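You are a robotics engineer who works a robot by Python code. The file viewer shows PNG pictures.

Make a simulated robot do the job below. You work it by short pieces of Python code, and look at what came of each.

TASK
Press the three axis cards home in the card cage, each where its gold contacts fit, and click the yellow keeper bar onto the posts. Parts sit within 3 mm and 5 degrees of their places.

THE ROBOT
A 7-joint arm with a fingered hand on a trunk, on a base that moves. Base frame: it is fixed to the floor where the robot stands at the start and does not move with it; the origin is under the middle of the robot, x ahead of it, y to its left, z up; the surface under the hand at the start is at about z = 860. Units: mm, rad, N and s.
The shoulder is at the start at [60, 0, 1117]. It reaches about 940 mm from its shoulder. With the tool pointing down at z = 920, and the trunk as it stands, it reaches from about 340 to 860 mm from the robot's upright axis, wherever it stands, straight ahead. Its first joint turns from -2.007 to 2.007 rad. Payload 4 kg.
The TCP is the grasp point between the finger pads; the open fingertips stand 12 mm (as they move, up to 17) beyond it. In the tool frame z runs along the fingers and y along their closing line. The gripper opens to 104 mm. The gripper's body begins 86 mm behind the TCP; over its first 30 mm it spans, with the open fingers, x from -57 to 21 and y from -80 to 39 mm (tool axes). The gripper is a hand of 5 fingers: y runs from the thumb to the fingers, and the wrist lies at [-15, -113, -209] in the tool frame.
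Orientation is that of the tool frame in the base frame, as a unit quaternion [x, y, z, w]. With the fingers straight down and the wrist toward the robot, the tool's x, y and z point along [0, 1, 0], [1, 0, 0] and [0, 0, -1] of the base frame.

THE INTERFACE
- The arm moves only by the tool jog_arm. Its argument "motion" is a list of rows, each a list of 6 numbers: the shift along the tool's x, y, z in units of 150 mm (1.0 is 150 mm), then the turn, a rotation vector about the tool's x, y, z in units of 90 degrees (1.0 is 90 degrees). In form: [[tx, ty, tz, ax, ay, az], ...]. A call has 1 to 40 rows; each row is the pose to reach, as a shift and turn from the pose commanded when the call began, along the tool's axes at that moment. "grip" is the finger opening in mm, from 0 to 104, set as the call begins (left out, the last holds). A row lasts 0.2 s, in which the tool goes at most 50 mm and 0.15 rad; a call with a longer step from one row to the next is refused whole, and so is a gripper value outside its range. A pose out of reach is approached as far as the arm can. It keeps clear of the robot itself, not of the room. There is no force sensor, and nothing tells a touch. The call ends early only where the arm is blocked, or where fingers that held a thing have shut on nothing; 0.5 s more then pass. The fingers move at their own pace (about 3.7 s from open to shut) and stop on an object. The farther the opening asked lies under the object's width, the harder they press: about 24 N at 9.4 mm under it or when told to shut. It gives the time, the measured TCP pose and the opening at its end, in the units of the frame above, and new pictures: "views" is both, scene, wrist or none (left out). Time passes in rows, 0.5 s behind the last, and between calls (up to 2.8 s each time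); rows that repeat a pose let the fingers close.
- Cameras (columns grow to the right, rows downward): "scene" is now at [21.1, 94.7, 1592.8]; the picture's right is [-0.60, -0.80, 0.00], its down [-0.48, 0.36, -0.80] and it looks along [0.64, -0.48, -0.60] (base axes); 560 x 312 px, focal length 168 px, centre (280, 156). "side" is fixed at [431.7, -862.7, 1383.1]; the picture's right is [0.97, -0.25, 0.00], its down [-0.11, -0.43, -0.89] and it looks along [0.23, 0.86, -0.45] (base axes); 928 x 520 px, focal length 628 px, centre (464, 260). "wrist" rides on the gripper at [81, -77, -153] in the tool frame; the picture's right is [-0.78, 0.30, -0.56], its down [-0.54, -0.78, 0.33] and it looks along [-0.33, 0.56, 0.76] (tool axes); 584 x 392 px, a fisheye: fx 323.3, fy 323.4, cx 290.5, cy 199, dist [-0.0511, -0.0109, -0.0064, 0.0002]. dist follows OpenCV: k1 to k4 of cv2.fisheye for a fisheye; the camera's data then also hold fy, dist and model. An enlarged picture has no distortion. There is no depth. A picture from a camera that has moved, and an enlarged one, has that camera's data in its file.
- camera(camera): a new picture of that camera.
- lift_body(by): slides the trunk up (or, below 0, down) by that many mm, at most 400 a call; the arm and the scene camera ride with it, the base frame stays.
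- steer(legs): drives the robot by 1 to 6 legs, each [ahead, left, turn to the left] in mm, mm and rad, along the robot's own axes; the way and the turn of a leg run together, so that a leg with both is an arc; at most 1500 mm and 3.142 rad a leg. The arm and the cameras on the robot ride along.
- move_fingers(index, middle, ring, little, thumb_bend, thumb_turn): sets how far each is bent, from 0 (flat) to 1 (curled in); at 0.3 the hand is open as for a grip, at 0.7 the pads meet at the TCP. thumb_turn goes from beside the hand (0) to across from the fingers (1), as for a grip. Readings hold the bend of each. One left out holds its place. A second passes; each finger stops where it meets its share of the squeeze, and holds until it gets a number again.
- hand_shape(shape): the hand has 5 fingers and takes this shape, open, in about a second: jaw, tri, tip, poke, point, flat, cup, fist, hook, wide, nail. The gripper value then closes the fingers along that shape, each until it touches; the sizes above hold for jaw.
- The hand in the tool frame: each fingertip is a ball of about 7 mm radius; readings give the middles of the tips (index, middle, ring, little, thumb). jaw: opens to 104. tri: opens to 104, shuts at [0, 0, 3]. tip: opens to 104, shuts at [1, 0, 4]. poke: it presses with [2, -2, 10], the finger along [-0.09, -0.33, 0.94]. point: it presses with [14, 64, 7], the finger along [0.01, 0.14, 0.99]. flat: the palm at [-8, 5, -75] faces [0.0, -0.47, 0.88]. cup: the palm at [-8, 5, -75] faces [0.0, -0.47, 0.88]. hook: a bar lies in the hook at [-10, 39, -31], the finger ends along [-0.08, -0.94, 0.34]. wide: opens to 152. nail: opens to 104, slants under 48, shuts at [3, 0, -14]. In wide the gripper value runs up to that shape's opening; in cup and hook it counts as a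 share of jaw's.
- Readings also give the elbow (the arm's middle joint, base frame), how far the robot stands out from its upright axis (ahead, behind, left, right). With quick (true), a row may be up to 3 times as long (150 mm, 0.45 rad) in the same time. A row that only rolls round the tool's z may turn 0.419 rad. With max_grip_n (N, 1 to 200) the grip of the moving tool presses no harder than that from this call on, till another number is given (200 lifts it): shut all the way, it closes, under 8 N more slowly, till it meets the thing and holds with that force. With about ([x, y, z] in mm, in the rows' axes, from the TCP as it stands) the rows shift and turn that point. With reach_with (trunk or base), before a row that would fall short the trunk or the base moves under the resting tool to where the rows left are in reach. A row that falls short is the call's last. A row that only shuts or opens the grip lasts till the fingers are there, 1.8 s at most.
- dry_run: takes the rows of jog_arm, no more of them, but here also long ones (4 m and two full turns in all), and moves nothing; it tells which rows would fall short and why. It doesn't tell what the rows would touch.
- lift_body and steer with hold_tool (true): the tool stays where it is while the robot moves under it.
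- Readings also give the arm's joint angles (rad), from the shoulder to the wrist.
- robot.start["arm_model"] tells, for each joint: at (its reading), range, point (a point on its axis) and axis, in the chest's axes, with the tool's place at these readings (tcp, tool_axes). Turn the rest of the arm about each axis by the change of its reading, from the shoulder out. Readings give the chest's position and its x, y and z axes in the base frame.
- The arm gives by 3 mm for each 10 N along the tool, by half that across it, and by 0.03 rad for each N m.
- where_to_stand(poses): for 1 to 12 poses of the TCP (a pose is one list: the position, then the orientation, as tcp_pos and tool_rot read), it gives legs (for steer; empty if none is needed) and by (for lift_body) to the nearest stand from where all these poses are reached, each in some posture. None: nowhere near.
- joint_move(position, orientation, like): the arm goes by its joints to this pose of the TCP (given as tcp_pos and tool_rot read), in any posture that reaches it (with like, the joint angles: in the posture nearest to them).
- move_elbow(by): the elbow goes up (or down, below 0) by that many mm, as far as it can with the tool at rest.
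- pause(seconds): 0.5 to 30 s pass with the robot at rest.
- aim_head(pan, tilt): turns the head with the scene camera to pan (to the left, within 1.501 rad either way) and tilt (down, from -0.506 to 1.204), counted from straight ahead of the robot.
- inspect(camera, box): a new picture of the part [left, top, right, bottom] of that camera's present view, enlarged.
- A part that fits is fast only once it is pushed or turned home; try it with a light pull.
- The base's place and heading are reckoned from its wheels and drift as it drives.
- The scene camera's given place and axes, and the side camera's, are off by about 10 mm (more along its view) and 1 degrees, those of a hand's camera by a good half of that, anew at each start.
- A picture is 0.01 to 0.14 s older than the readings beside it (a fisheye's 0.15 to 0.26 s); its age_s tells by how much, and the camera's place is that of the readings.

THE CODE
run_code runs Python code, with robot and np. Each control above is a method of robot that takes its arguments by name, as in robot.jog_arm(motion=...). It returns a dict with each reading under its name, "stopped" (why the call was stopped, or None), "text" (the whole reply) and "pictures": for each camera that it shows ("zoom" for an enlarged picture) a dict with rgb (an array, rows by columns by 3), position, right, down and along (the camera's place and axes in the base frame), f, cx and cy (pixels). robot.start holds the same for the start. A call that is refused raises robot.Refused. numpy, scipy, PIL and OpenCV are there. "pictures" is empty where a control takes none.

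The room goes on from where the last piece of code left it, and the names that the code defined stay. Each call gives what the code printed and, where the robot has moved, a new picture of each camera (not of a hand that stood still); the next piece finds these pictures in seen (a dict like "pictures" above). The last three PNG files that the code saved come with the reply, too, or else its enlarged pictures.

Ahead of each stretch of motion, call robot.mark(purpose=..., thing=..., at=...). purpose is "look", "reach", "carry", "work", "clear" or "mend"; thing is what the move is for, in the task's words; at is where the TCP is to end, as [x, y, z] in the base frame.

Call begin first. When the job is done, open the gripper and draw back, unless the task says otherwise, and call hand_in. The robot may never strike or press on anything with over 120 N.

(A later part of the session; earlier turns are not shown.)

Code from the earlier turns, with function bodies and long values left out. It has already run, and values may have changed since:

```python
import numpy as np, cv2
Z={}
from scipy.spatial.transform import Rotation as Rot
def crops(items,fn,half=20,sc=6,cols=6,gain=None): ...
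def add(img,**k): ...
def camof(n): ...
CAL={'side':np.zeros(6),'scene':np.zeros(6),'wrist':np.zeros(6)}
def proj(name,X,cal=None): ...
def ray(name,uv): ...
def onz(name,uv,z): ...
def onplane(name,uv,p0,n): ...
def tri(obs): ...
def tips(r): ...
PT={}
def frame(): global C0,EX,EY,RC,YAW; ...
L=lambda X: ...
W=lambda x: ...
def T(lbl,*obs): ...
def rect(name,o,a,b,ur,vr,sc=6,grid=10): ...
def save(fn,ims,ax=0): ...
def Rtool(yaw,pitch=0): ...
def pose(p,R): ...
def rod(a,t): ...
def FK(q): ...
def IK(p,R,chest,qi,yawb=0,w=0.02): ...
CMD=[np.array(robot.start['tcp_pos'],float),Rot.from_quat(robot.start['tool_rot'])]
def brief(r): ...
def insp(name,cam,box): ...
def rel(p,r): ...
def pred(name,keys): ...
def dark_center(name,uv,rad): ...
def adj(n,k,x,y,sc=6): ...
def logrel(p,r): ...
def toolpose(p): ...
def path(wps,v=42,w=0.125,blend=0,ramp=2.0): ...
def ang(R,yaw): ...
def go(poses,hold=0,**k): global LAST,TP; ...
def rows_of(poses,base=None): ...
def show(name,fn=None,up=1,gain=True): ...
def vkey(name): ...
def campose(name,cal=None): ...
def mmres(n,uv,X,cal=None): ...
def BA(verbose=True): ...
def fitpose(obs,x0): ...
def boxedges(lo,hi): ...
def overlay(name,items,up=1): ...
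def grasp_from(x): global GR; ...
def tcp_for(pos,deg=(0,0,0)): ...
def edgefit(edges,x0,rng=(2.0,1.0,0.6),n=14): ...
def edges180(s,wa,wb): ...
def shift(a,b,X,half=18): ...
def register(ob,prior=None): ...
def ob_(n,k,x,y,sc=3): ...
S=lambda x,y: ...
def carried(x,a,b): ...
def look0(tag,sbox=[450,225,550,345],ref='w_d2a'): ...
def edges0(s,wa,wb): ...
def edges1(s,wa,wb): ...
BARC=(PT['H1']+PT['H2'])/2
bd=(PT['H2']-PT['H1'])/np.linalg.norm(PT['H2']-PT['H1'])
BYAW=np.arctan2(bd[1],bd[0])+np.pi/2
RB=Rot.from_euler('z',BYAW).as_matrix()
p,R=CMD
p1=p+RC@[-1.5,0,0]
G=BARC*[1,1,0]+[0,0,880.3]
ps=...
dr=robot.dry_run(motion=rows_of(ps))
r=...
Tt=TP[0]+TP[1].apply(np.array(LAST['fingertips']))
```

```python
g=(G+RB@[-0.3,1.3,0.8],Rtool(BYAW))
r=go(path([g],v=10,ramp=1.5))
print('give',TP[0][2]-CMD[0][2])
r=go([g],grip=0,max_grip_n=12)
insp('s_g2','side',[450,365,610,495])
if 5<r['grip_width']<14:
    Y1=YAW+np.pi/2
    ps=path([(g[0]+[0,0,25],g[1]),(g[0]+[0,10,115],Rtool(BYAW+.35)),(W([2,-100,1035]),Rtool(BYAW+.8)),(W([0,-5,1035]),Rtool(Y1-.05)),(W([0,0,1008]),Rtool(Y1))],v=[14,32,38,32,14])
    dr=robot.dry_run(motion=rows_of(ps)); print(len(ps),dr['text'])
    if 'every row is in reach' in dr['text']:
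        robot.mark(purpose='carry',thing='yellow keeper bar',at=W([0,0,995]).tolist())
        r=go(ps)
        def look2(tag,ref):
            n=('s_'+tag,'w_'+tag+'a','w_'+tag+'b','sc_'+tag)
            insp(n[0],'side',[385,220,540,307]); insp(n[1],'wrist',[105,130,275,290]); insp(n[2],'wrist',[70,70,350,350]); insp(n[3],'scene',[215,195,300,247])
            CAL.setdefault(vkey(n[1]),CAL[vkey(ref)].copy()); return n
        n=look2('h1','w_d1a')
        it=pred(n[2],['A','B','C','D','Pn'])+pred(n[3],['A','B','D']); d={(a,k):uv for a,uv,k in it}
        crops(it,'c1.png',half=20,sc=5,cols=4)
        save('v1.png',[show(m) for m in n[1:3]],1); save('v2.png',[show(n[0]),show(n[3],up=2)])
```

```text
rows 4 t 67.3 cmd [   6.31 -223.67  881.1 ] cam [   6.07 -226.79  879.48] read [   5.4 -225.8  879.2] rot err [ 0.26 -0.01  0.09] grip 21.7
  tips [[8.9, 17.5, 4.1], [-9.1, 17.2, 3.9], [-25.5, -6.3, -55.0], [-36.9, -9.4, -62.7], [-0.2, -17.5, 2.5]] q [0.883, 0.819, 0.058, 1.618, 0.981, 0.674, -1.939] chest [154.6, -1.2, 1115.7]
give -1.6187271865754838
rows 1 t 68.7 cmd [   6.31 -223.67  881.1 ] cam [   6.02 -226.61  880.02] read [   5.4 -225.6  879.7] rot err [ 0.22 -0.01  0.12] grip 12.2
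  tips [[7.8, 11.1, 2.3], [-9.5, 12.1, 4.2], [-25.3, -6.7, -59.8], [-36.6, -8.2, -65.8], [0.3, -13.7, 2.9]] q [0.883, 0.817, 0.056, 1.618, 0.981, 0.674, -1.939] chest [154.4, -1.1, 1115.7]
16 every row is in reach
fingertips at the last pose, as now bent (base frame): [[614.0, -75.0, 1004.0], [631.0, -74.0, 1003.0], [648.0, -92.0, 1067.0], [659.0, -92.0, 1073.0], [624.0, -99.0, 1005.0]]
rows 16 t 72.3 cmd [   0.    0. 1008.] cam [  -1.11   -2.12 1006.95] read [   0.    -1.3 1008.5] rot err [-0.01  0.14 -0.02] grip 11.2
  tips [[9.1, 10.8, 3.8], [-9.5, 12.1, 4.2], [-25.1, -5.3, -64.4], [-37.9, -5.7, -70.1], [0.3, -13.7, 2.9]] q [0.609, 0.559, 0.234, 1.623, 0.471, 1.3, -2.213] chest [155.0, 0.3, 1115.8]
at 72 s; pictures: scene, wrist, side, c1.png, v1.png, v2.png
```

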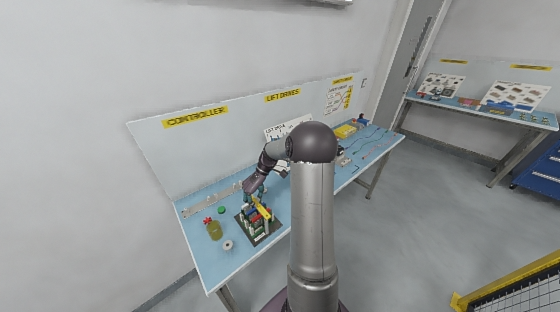

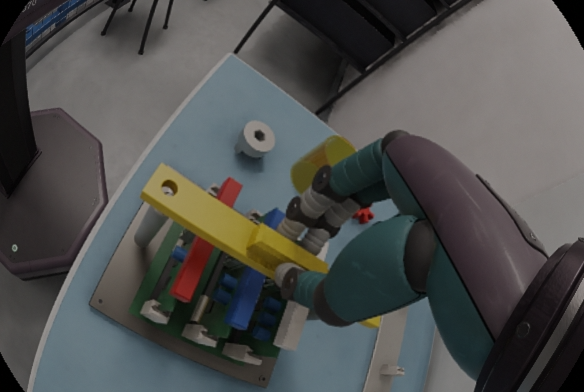

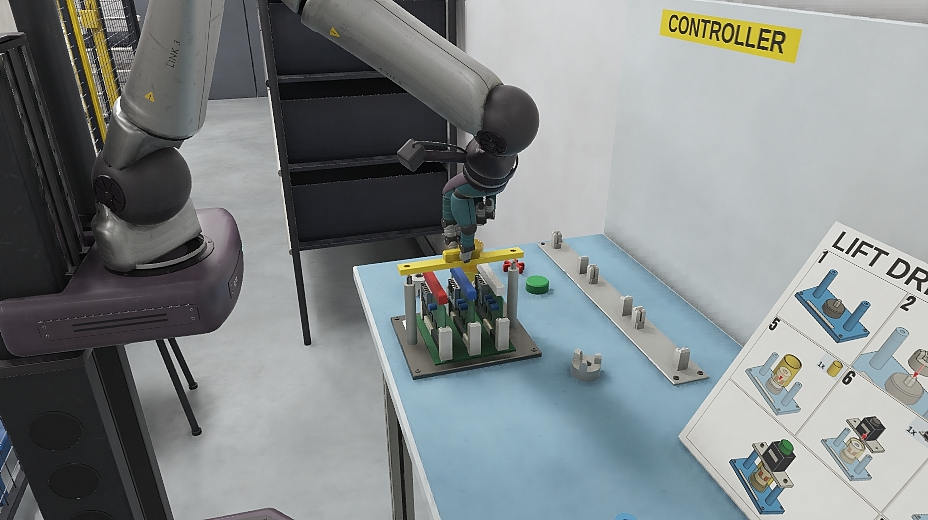

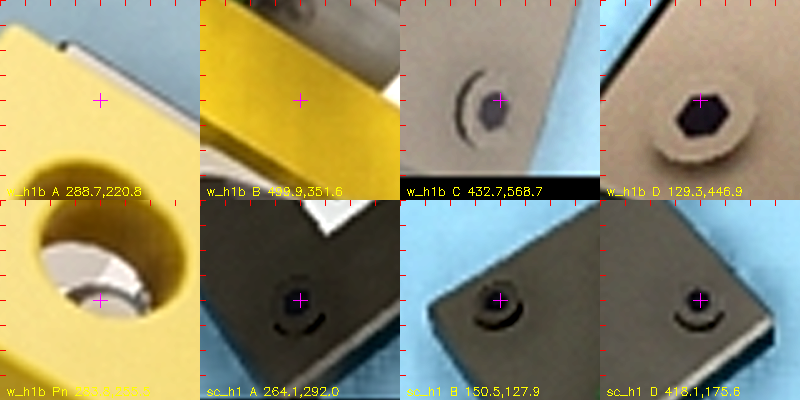

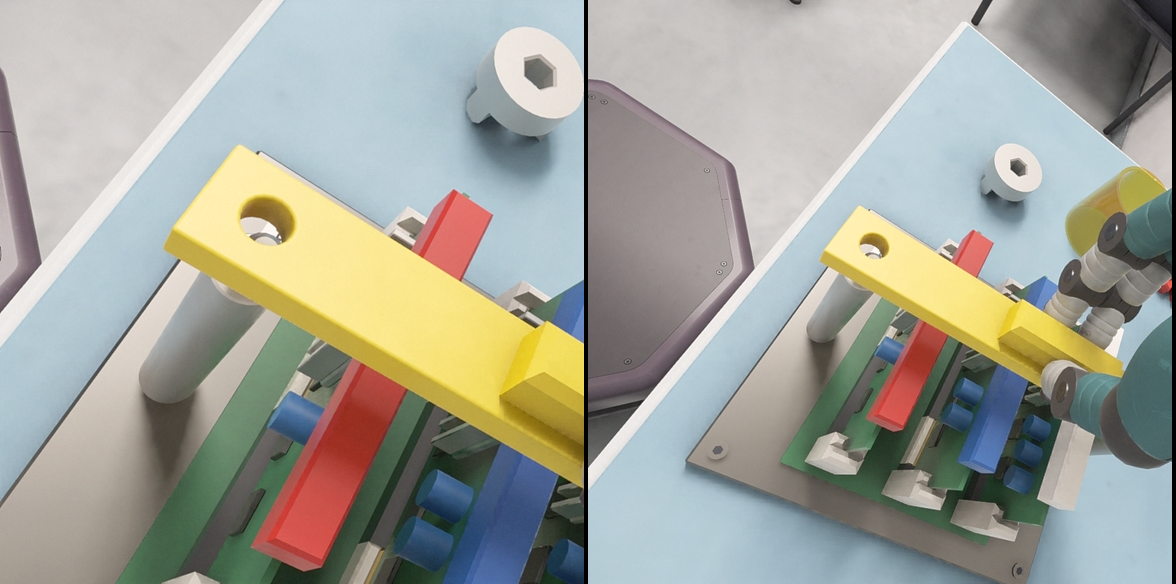

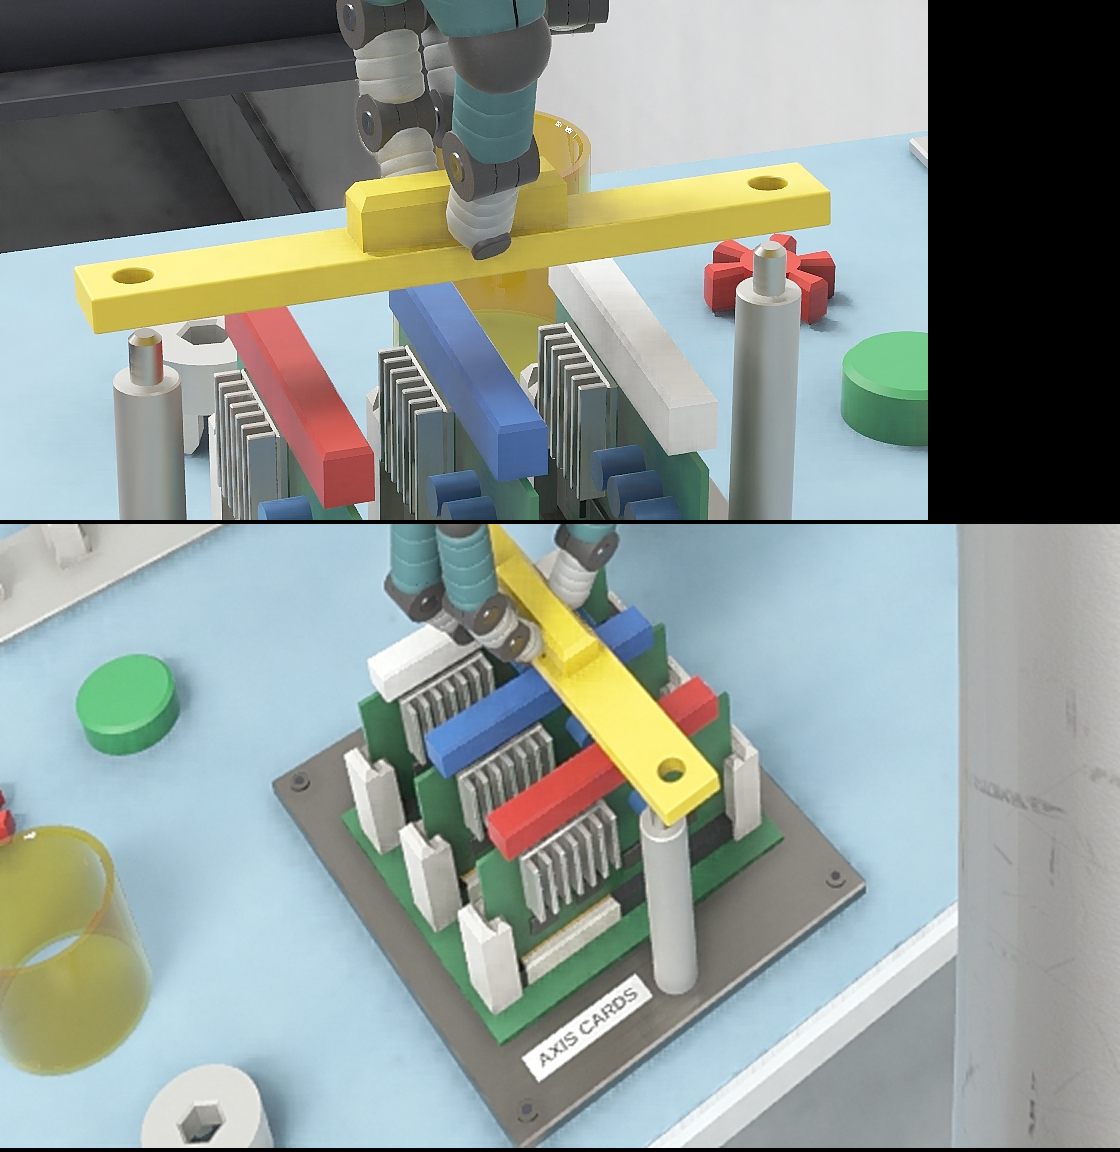

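```python
insp('w_h1c','wrist',[340,295,400,350])
PT['redc']=W([-47.8,-45.7,951.5]);PT['whc']=W([36.2,-45.7,951.5])
register([ob_(n[2],'C',-7,10,5),ob_(n[2],'D',2,15,5)],CAL[vkey('w_r3a')])
print(proj(n[1],PT['redc']),proj(n[2],PT['whc']),proj(n[1],PT['Pn']))
register([ob_(n[3],'A',-5,0,5),ob_(n[3],'B',-4,-1,5),ob_(n[3],'D',-3,0,5)])
obs=[(n[1],(267.5,220),[-78,0,8]),(n[0],(132.5,275.5),[-78,0,8]),(n[0],(767.5,183.5),[78,0,8]),(n[3],((671+.5)/2-.5,(769.5-524+.5)/2-.5),[-78,0,8]),
(n[1],(163,246),[-89.7,-10.8,0.2]),(n[1],(241,144),[-89.7,10.8,7.8]),(n[0],(95,334),[-89.7,-10.8,.2]),(n[0],(830,223),[89.7,-10.8,.2]),(n[0],(798,163),[89.7,10.8,7.8]),(n[1],(499,398),[-25,-7,8]),(n[0],(363,253),[-25,-7,8])]
xc=fitpose(obs,np.array([0,0,988,0,0,0.]))
BAR=boxedges([-90,-11,0],[90,11,8])+boxedges([-25,-7,8],[25,7,18.6])
def circ(c,r,k=16): 
    P=[np.array(c)+[r*np.cos(a),r*np.sin(a),0] for a in np.linspace(0,2*np.pi,k+1)]; return list(zip(P[:-1],P[1:]))
BAR+=circ([-78,0,8],4.75)+circ([78,0,8],4.75)
POSTS=sum([circ([x,0,978.5],2.5)+circ([x,0,967],8)+circ([x,0,868],8) for x in(-78,78)],[])
its=[(BAR,xc,(255,0,0)),(POSTS,np.zeros(6),(0,0,255))]
save('v1.png',[overlay(n[1],its),overlay('w_h1c',its)],1); save('v2.png',[overlay(n[0],its),overlay(n[3],its,2)])
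```

```text
view [ 0.11 -1.64 -1.75] [-0.    0.09 -0.04] [ 0.03  0.01 -0.02 -0.01]
[250.43205069 544.90240078] [449.91795604 498.52110032] [265.55830188 248.24798603]
view [0.31 0.3  0.58] [ 0.01 -0.   -0.04] [ 0.06 -0.   -0.   -0.01 -0.05  0.02]
pts: pos [ -2.69  -4.09 988.7 ] deg [-3.75 -0.73 -0.5 ] res [0.2 0.2 0.2 0.2 0.2 0.4 0.7 0.  0.2 0.9 0.2]
at 72 s; pictures: w_h1c.png, v1.png, v2.png
```

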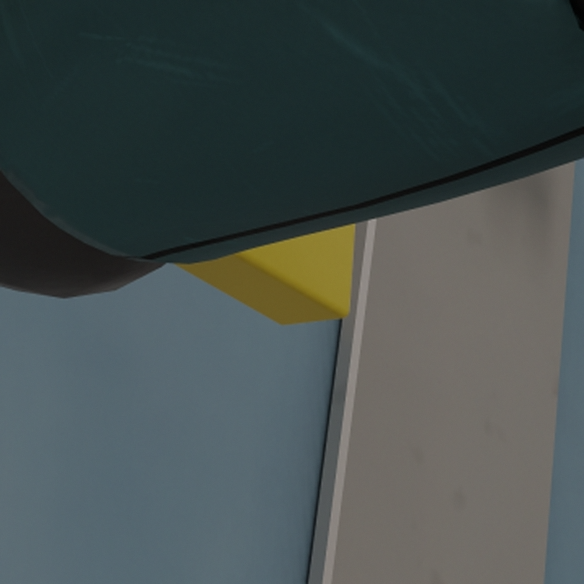

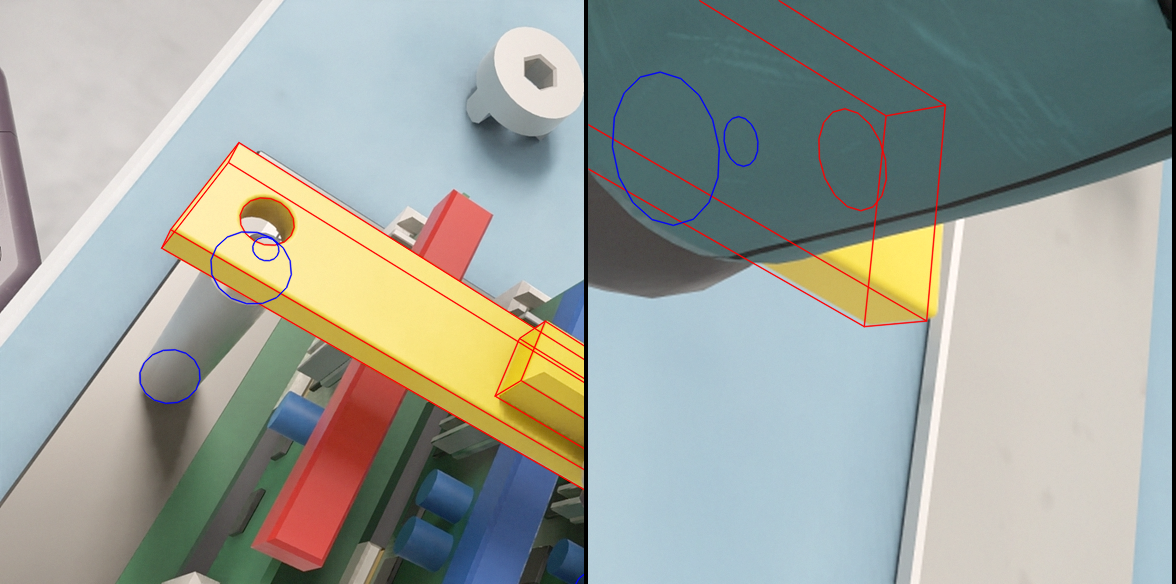

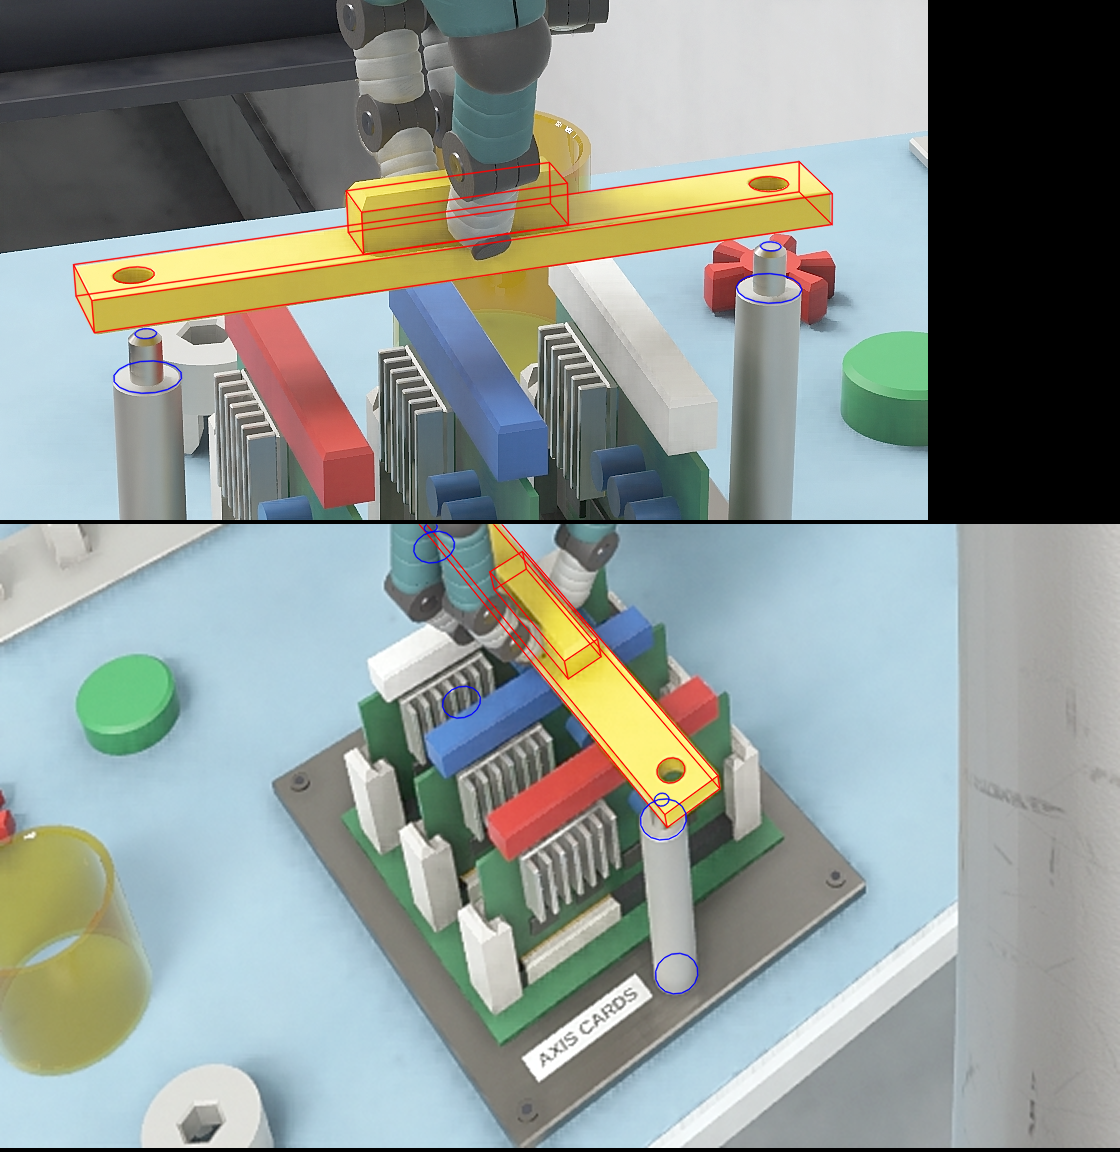

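```python
obs+=[('w_h1c',(282,325),[89.7,-10.8,.1]),('w_h1c',(349,317),[89.8,-10.8,7.8])]
xc=fitpose(obs,xc)
def edges2(s,wa,wb,sc,wc):
    return [(wa,[-75,-11,0],[-20,-11,0]),(wa,[-55,10.8,7.9],[-30,10.8,7.9]),(wa,[-89.9,-9,7.7],[-89.9,9,7.7]),(wc,[78,-11,0],[88,-11,0]),(wc,[89.8,-11,1],[89.8,-11,7]),(wc,[89.8,-10,7.9],[89.8,-3,7.9]),
     (s,[-88,-11,0],[-10,-11,0]),(s,[25,-11,0],[88,-11,0]),(s,[-88,10.8,7.9],[-28,10.8,7.9]),(s,[42,10.8,7.9],[88,10.8,7.9]),(s,[89.9,-10.8,1],[89.9,-10.8,7]),(s,[-89.9,10.8,1],[-89.9,10.8,7]),(s,[-89.9,-9,0],[-89.9,9,0]),(s,[89.8,-9,7.8],[89.8,9,7.8])]
xe=edgefit(edges2(*n,'w_h1c'),xc,rng=(.8,.6))
xb=(xe+xc)/2; grasp_from(xb)
r=go(path([tcp_for([0,0,981.5])],v=5,w=0.04,ramp=1.5))
n0=n; n=look2('h2',n0[1]); insp('w_h2c','wrist',[340,295,400,350])
ob=[(n[2],dark_center(n[2],proj(n[2],PT[k]),rad),k) for k,rad in(('D',8),)]
print([(o[1],proj(n[2],PT[o[2]]).round(1)) for o in ob])
register(ob,CAL[vkey(n0[1])]); CAL.setdefault(vkey(n[3]),CAL[vkey(n0[3])])
xp=carried(xb,n0[1],n[1]); print('pred',xp[:3].round(2),np.degrees(xp[3:]).round(2))
x2=edgefit(edges2(*n,'w_h2c'),xp,rng=(1.4,.8,.6))
its=[(BAR,x2,(255,0,0)),(POSTS,np.zeros(6),(0,0,255))]
save('v1.png',[overlay(n[1],its),overlay('w_h2c',its)],1); save('v2.png',[overlay(n[0],its),overlay(n[3],its,2)])
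```

```text
pts: pos [ -2.65  -4.27 988.79] deg [-5.22 -0.83 -0.54] res [0.2 0.2 0.3 0.2 0.3 0.4 0.8 0.4 0.1 0.7 0.  0.3 0.9]
edges: pos [ -2.77  -3.84 988.43] deg [-3.19 -0.94 -0.56] n 182 / 196 med 0.08
   [(14, -0.09), (14, 0.18), (14, 0.1), (14, 0.25), (14, -0.1), (0, 9.0), (14, -0.02), (14, -0.09), (14, 0.0), (14, -0.07), (14, -0.03), (14, 0.03), (14, -0.03), (14, -0.14)]
rows 4 t 73.5 cmd [   2.98    2.65 1001.09] cam [  2.04   0.65 999.89] read [   2.6    1.8 1000. ] rot err [ 0.07 -0.12  0.03] grip 11.3
  tips [[9.1, 10.8, 3.8], [-8.0, 11.2, 3.9], [-25.2, -3.8, -65.5], [-37.9, -5.7, -70.1], [-0.9, -13.1, 2.2]] q [0.632, 0.618, 0.248, 1.59, 0.501, 1.342, -2.241] chest [154.9, 0.2, 1115.8]
[((np.float64(105.1), np.float64(471.0)), array([105.1, 473. ]))]
view [ 0.23 -1.11 -1.89] [-0.05  0.09 -0.07] [0.   0.01]
pred [  0.66  -0.52 981.4 ] [ 0.05 -0.29  0.04]
edges: pos [  0.55  -0.19 981.03] deg [ 1.26 -0.4  -0.01] n 156 / 196 med 0.08
   [(13, -0.11), (14, 0.23), (14, 0.07), (14, 0.24), (14, -0.17), (1, 0.2), (13, -0.03), (14, 0.02), (14, -0.03), (14, -0.03), (0, 9.0), (14, 0.01), (13, -0.22), (4, 0.63)]
at 74 s; pictures: scene, wrist, side, w_h2c.png, v1.png, v2.png
```

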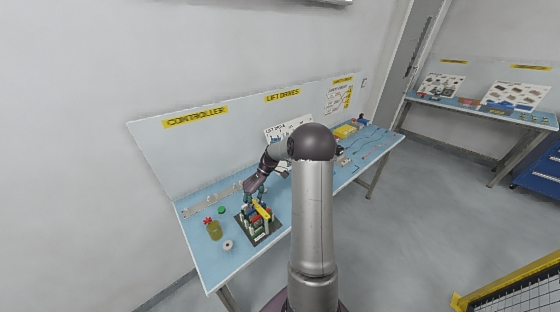

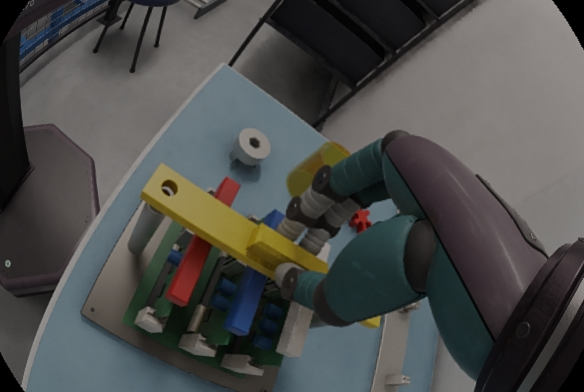

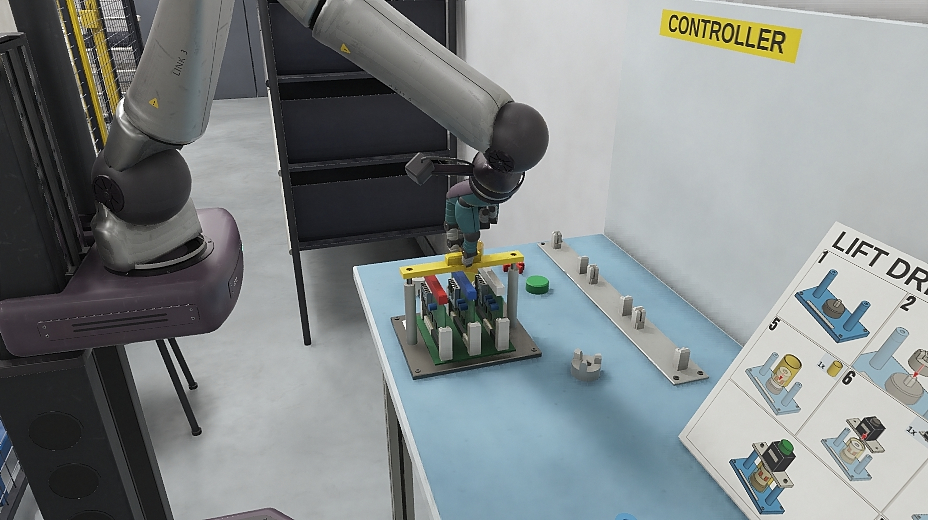

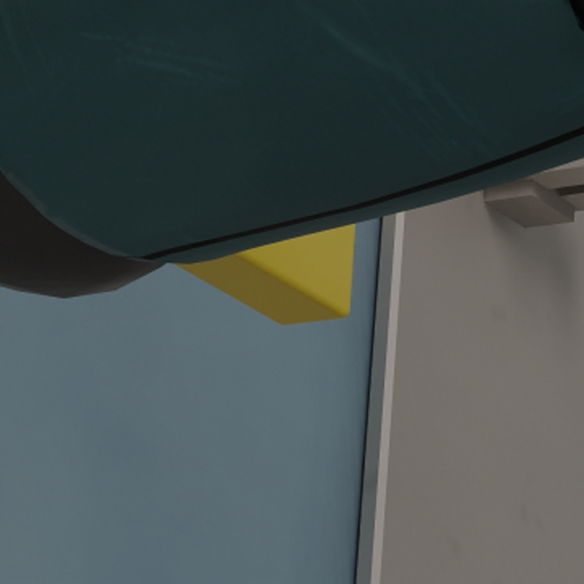

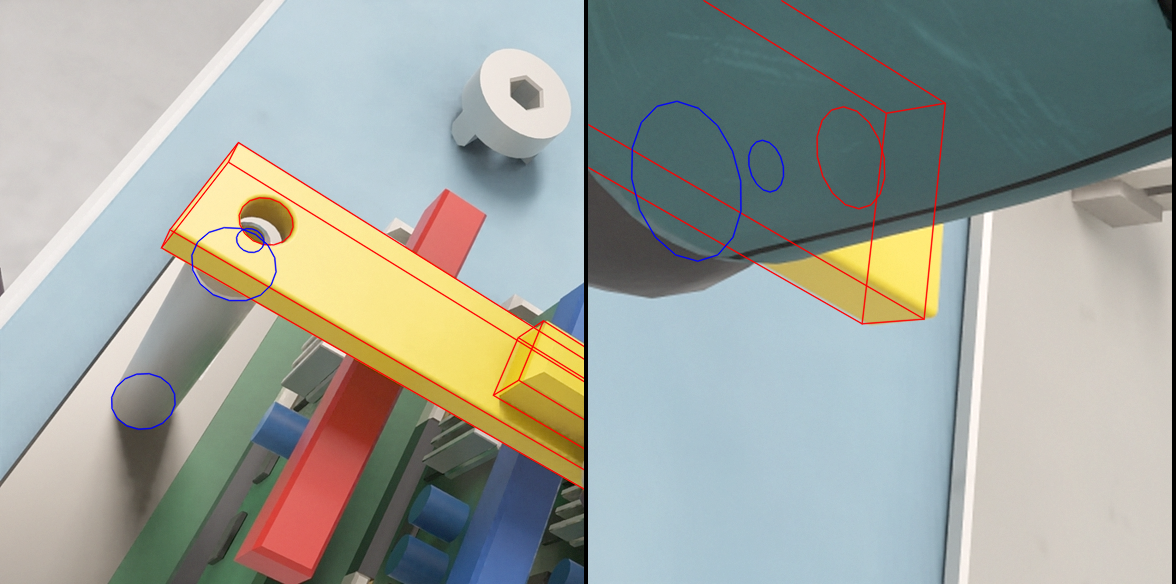

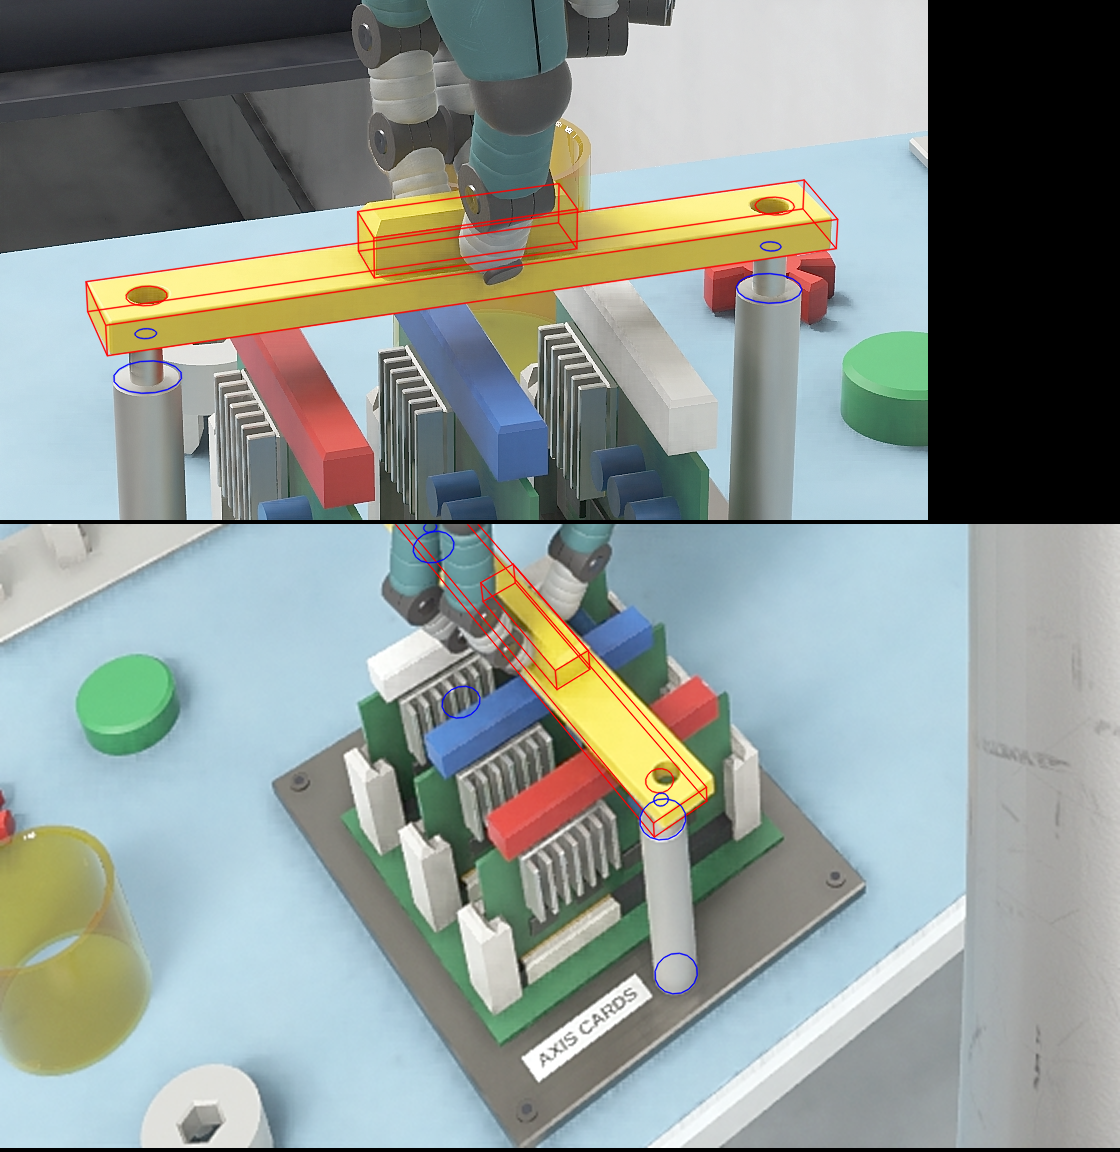

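```python
print([ (m,Z[m]['age_s']) for m in n])
n1=n; n=look2('h3',n1[1]); insp('w_h3d','wrist',[125,155,205,260]); insp('w_h3e','wrist',[148,168,192,212]); insp('sc_h3b','scene',[215,185,300,237])
print(vkey(n[1]),vkey(n1[1]),vkey(n[3]),vkey(n1[3]),vkey(n0[3]))
save('v1.png',[overlay('w_h3d',its),show('w_h3e')],1); save('v3.png',[overlay('w_h3e',its)]); save('v2.png',[overlay(n[0],its),overlay('sc_h3b',its,2)])
```

```text
[('s_h2', 0.021), ('w_h2a', 0.196), ('w_h2b', 0.196), ('sc_h2', 0.031)]
(np.float64(551.2), np.float64(-176.3), np.float64(1147.9)) (np.float64(551.2), np.float64(-176.3), np.float64(1147.9)) (np.float64(175.4), np.float64(93.6), np.float64(1593.3)) (np.float64(175.4), np.float64(93.6), np.float64(1593.3)) (np.float64(175.6), np.float64(93.8), np.float64(1593.3))
at 74 s; pictures: v1.png, v3.png, v2.png
```

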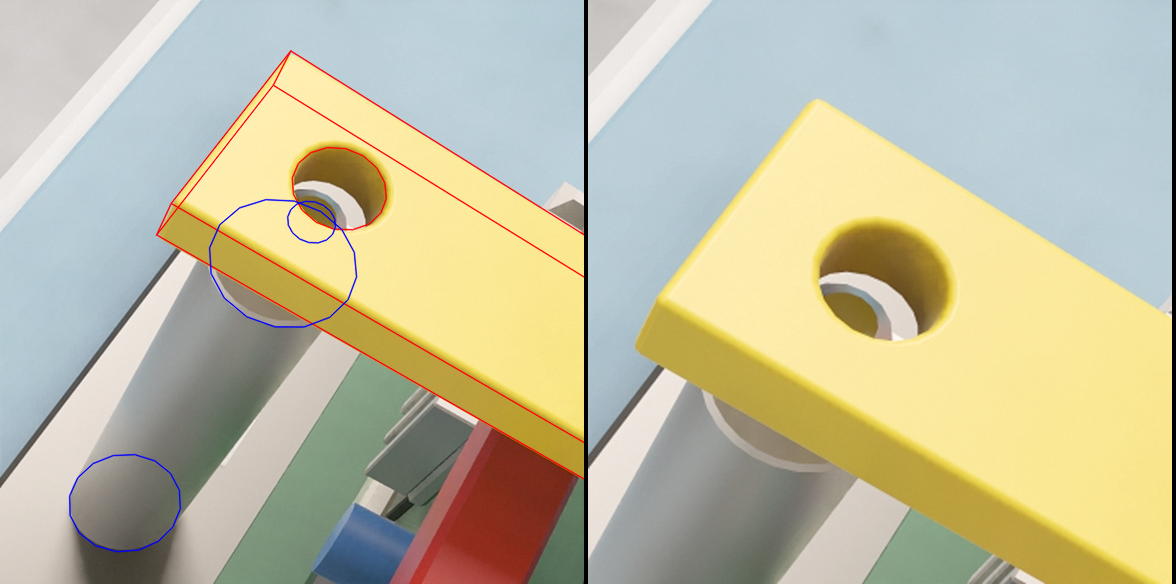

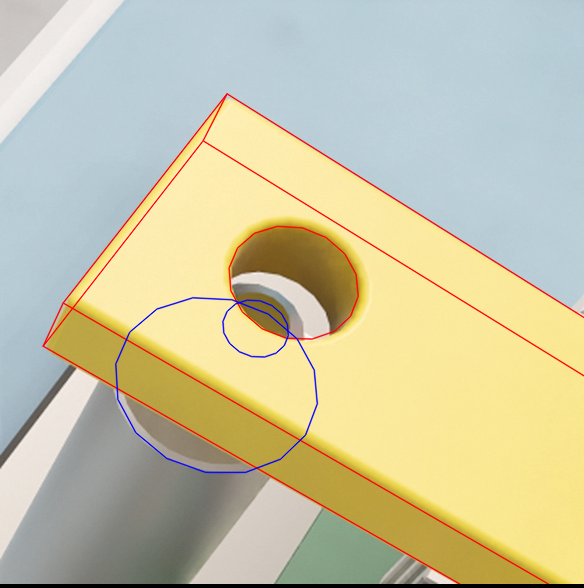

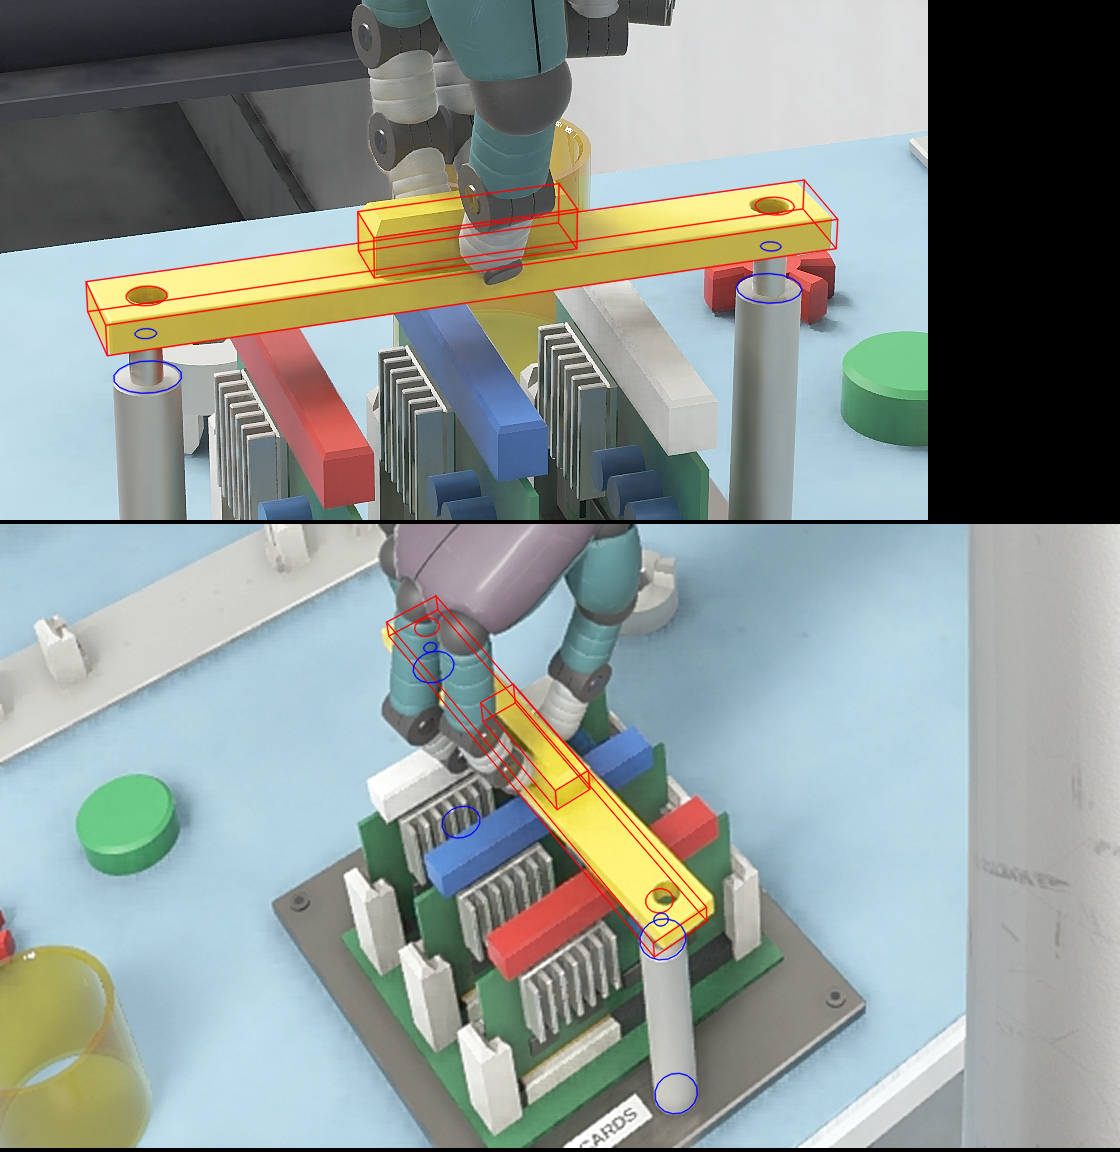

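```python
r=robot.pause(seconds=0.5); brief(r)
def look2(tag,ref):
    n=('s_'+tag,'w_'+tag+'a','w_'+tag+'b','sc_'+tag,'w_'+tag+'c')
    insp(n[0],'side',[385,220,540,307]); insp(n[1],'wrist',[105,130,275,290]); insp(n[2],'wrist',[70,70,350,350]); insp(n[3],'scene',[215,190,300,242]); insp(n[4],'wrist',[340,295,400,350])
    CAL.setdefault(vkey(n[1]),CAL[vkey(ref)].copy()); CAL.setdefault(vkey(n[3]),CAL[vkey('sc_h1')]); return n
n=look2('h4','w_h2a')
its=[(BAR,x2,(255,0,0)),(POSTS,np.zeros(6),(0,0,255))]
save('v1.png',[overlay(n[1],its),overlay(n[4],its)],1); save('v2.png',[overlay(n[0],its),overlay(n[3],its,2)]); show(n[2],'v3.png');
```

```text
{'stopped': None, 't': 74.0, 'tcp_pos': [625.9, -82.3, 1000.2], 'tool_rot': [-0.029, 0.999, 0.037, -0.006], 'grip_width': 11.5, 'bend': [0.68, 0.66, 1.0, 1.0, 0.64, 1.0], 'fingertips': [[9.6, 10.3, 4.1], [-8.0, 11.2, 3.9], [-25.2, -3.8, -65.5], [-37.9, -5.7, -70.1], [-0.9, -13.1, 2.2]], 'joint angles': [0.632, 0.618, 0.248, 1.588, 0.501, 1.344, -2.239], 'elbow': [376.6, -119.7, 1403.5], 'robot x, y, heading': [152.7, 1.1, -0.0], 'chest position': [155.0, 0.2, 1115.8]}
at 74 s; pictures: scene, wrist, side, v1.png, v2.png, v3.png
```

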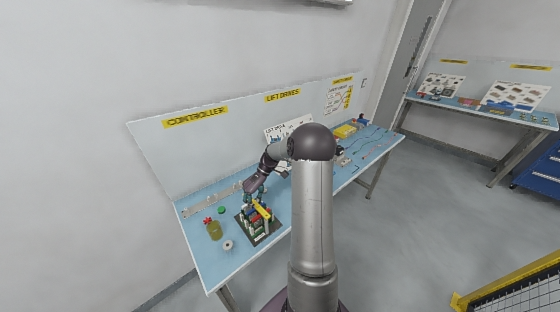

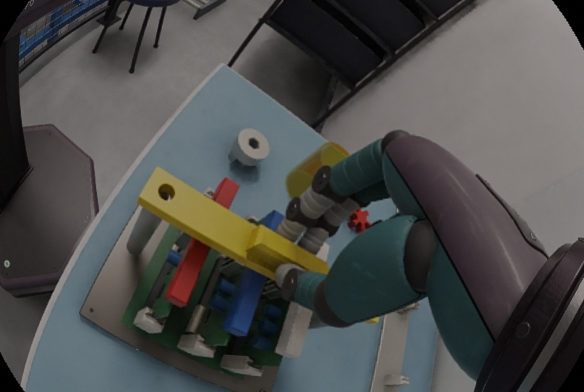

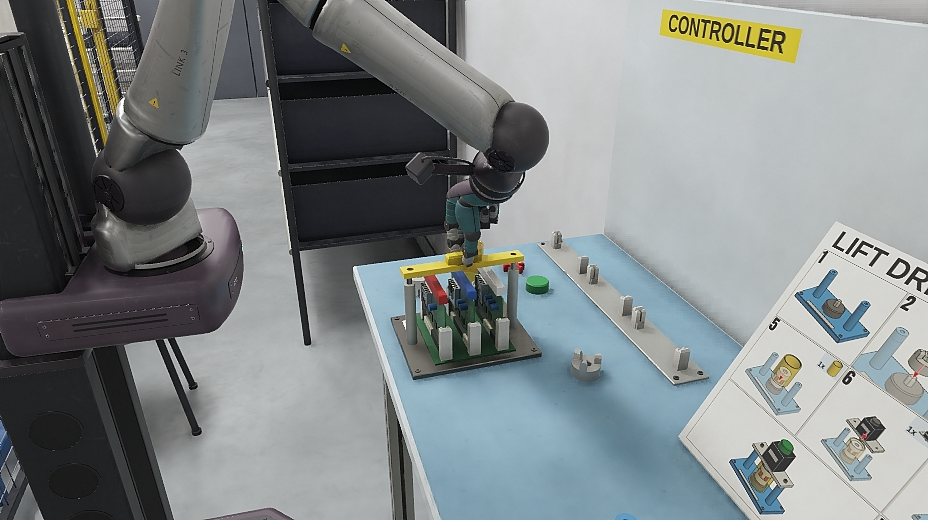

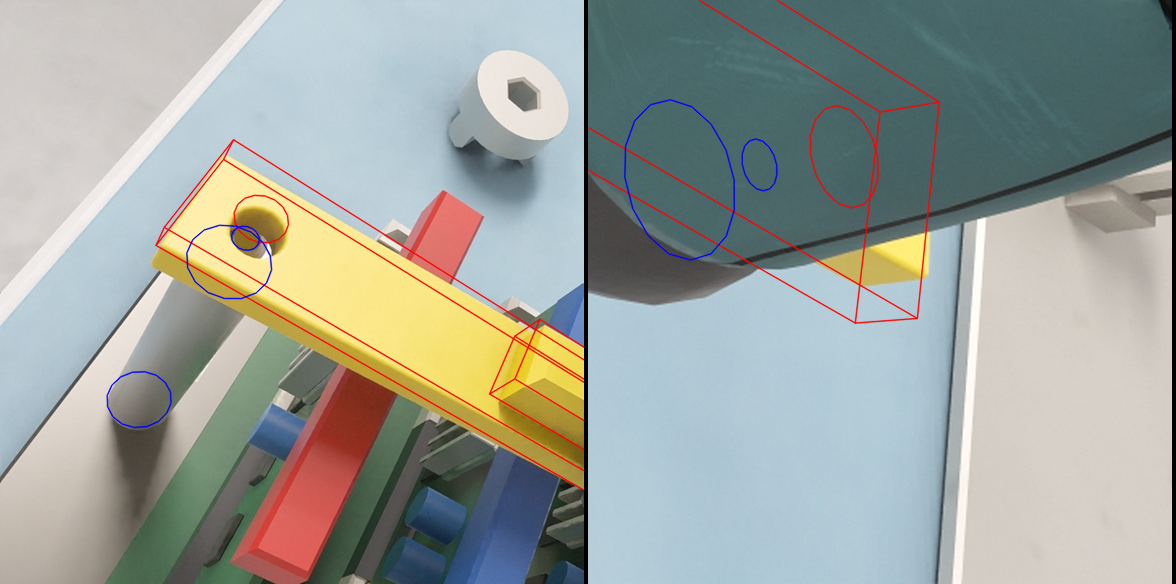

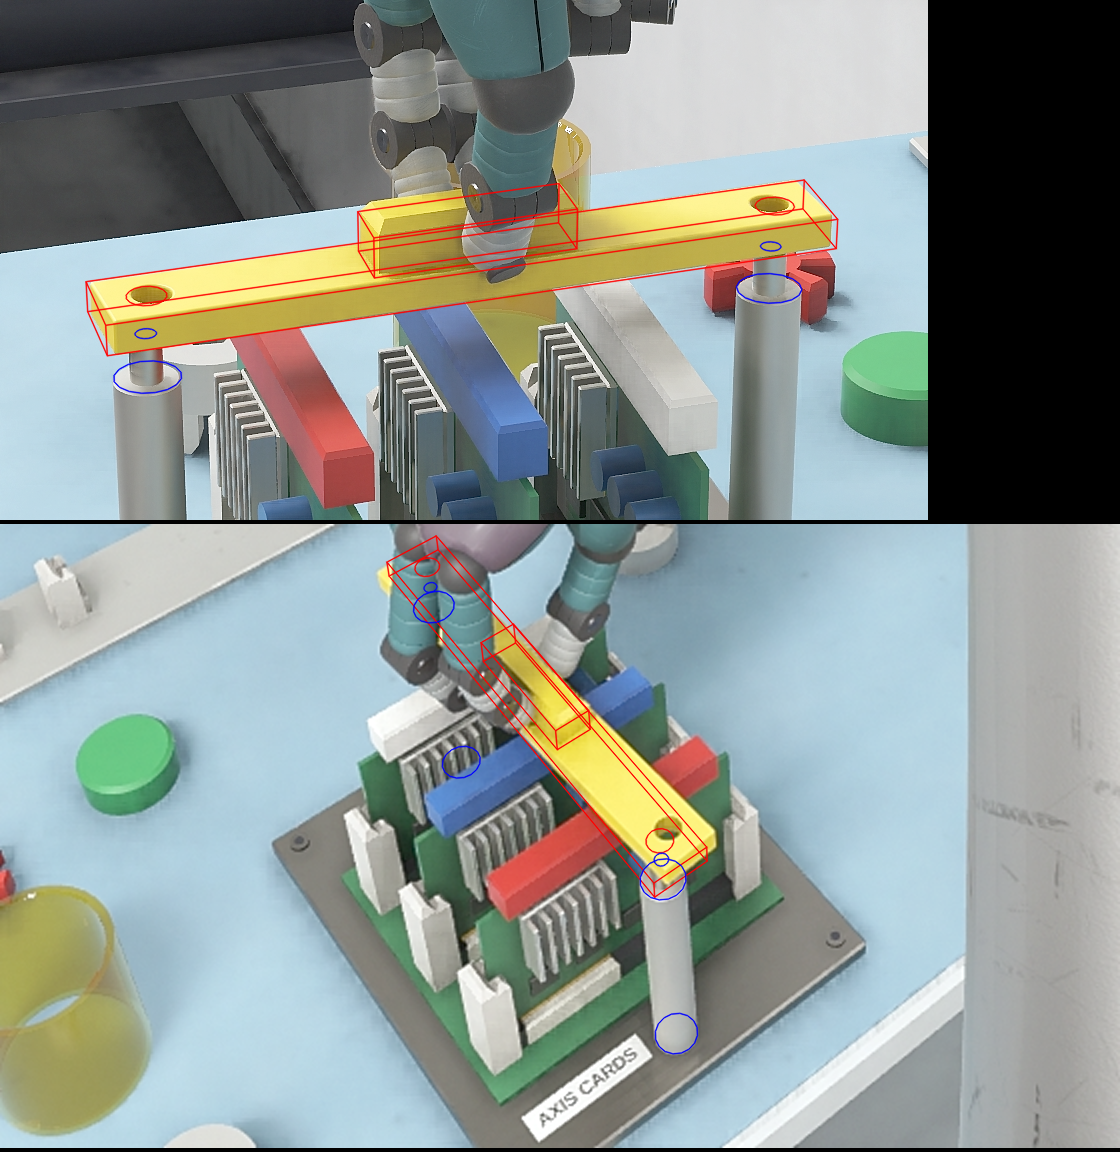

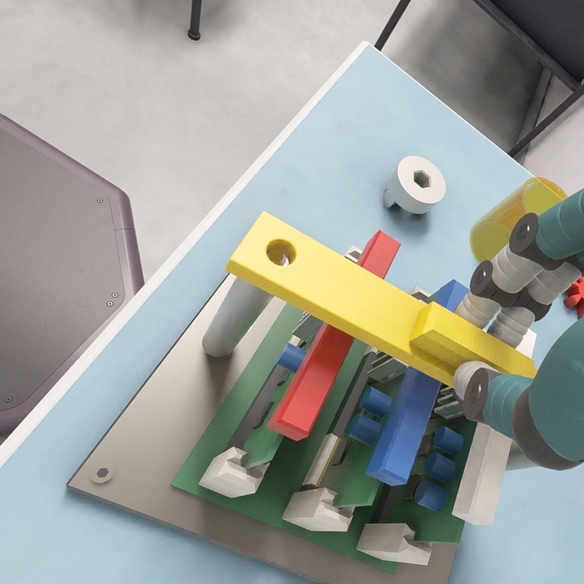

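```python
ob=[(n[2],dark_center(n[2],proj(n[2],PT[k]),rad),k) for k,rad in(('D',8),)]
register(ob,CAL[vkey('w_h2a')])
SC=lambda x,y:((x+.5)/2-.5,(y-524+.5)/2-.5)
obs=[(n[2],(281,252.5),[-78,0,8]),(n[0],(149,294),[-78,0,8]),(n[0],(769,204),[78,0,8]),(n[2],(226,271),[-89.7,-10.8,0.2]),(n[2],(264,210),[-89.7,10.8,7.8]),
(n[4],(861-588,286),[89.7,-10.8,.1]),(n[4],(929-588,277),[89.8,-10.8,7.8])]
xc=fitpose(obs,x2)
def edges2(s,wa,wb,sc,wc):
    return [(wa,[-75,-11,0],[-20,-11,0]),(wa,[-85,10.8,7.9],[-30,10.8,7.9]),(wa,[-89.9,-9,7.7],[-89.9,9,7.7]),(wc,[83,-11,0],[88,-11,0]),(wc,[89.8,-11,1],[89.8,-11,7]),
     (s,[-88,-11,0],[-10,-11,0]),(s,[25,-11,0],[88,-11,0]),(s,[-88,10.8,7.9],[-28,10.8,7.9]),(s,[42,10.8,7.9],[88,10.8,7.9]),(s,[89.9,-10.8,1],[89.9,-10.8,7]),(s,[-89.9,10.8,1],[-89.9,10.8,7]),(s,[-89.9,-9,0],[-89.9,9,0]),(s,[89.8,-9,7.8],[89.8,9,7.8])]
xc[3]=0
xe=edgefit(edges2(*n),xc,rng=(1.2,.8,.6))
print('scene check',proj(n[3],W(xe[:3]+Rot.from_rotvec(xe[3:]).apply([-78,0,8]))),SC(668,829))
print('holes',[(xe[:3]+Rot.from_rotvec(xe[3:]).apply([a,0,0])).round(1) for a in(-78,78)])
its=[(BAR,xe,(255,0,0)),(POSTS,np.zeros(6),(0,0,255))]
save('v1.png',[overlay(n[1],its),overlay(n[4],its)],1); save('v2.png',[overlay(n[0],its),overlay(n[3],its,2)])
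```

```text
view [ 0.08 -1.6  -1.8 ] [-0.01  0.09 -0.04] [-0. -0.]
pts: pos [  0.92  -0.3  981.39] deg [-3.03  0.67  2.8 ] res [0.1 0.6 0.4 0.8 0.5 0.1 0.6]
edges: pos [  0.75   0.07 981.23] deg [1.05 0.83 2.8 ] n 181 / 182 med 0.07
   [(14, -0.07), (14, 0.16), (14, 0.22), (14, 0.28), (14, -0.05), (13, -0.03), (14, -0.06), (14, 0.02), (14, -0.07), (14, 0.05), (14, -0.1), (14, -0.0), (14, -0.19)]
scene check [333.16379431 152.91316163] (333.75, 152.25)
holes [array([-77.2,  -3.8, 982.3]), array([ 78.6,   3.9, 980.1])]
at 74 s; pictures: v1.png, v2.png
```

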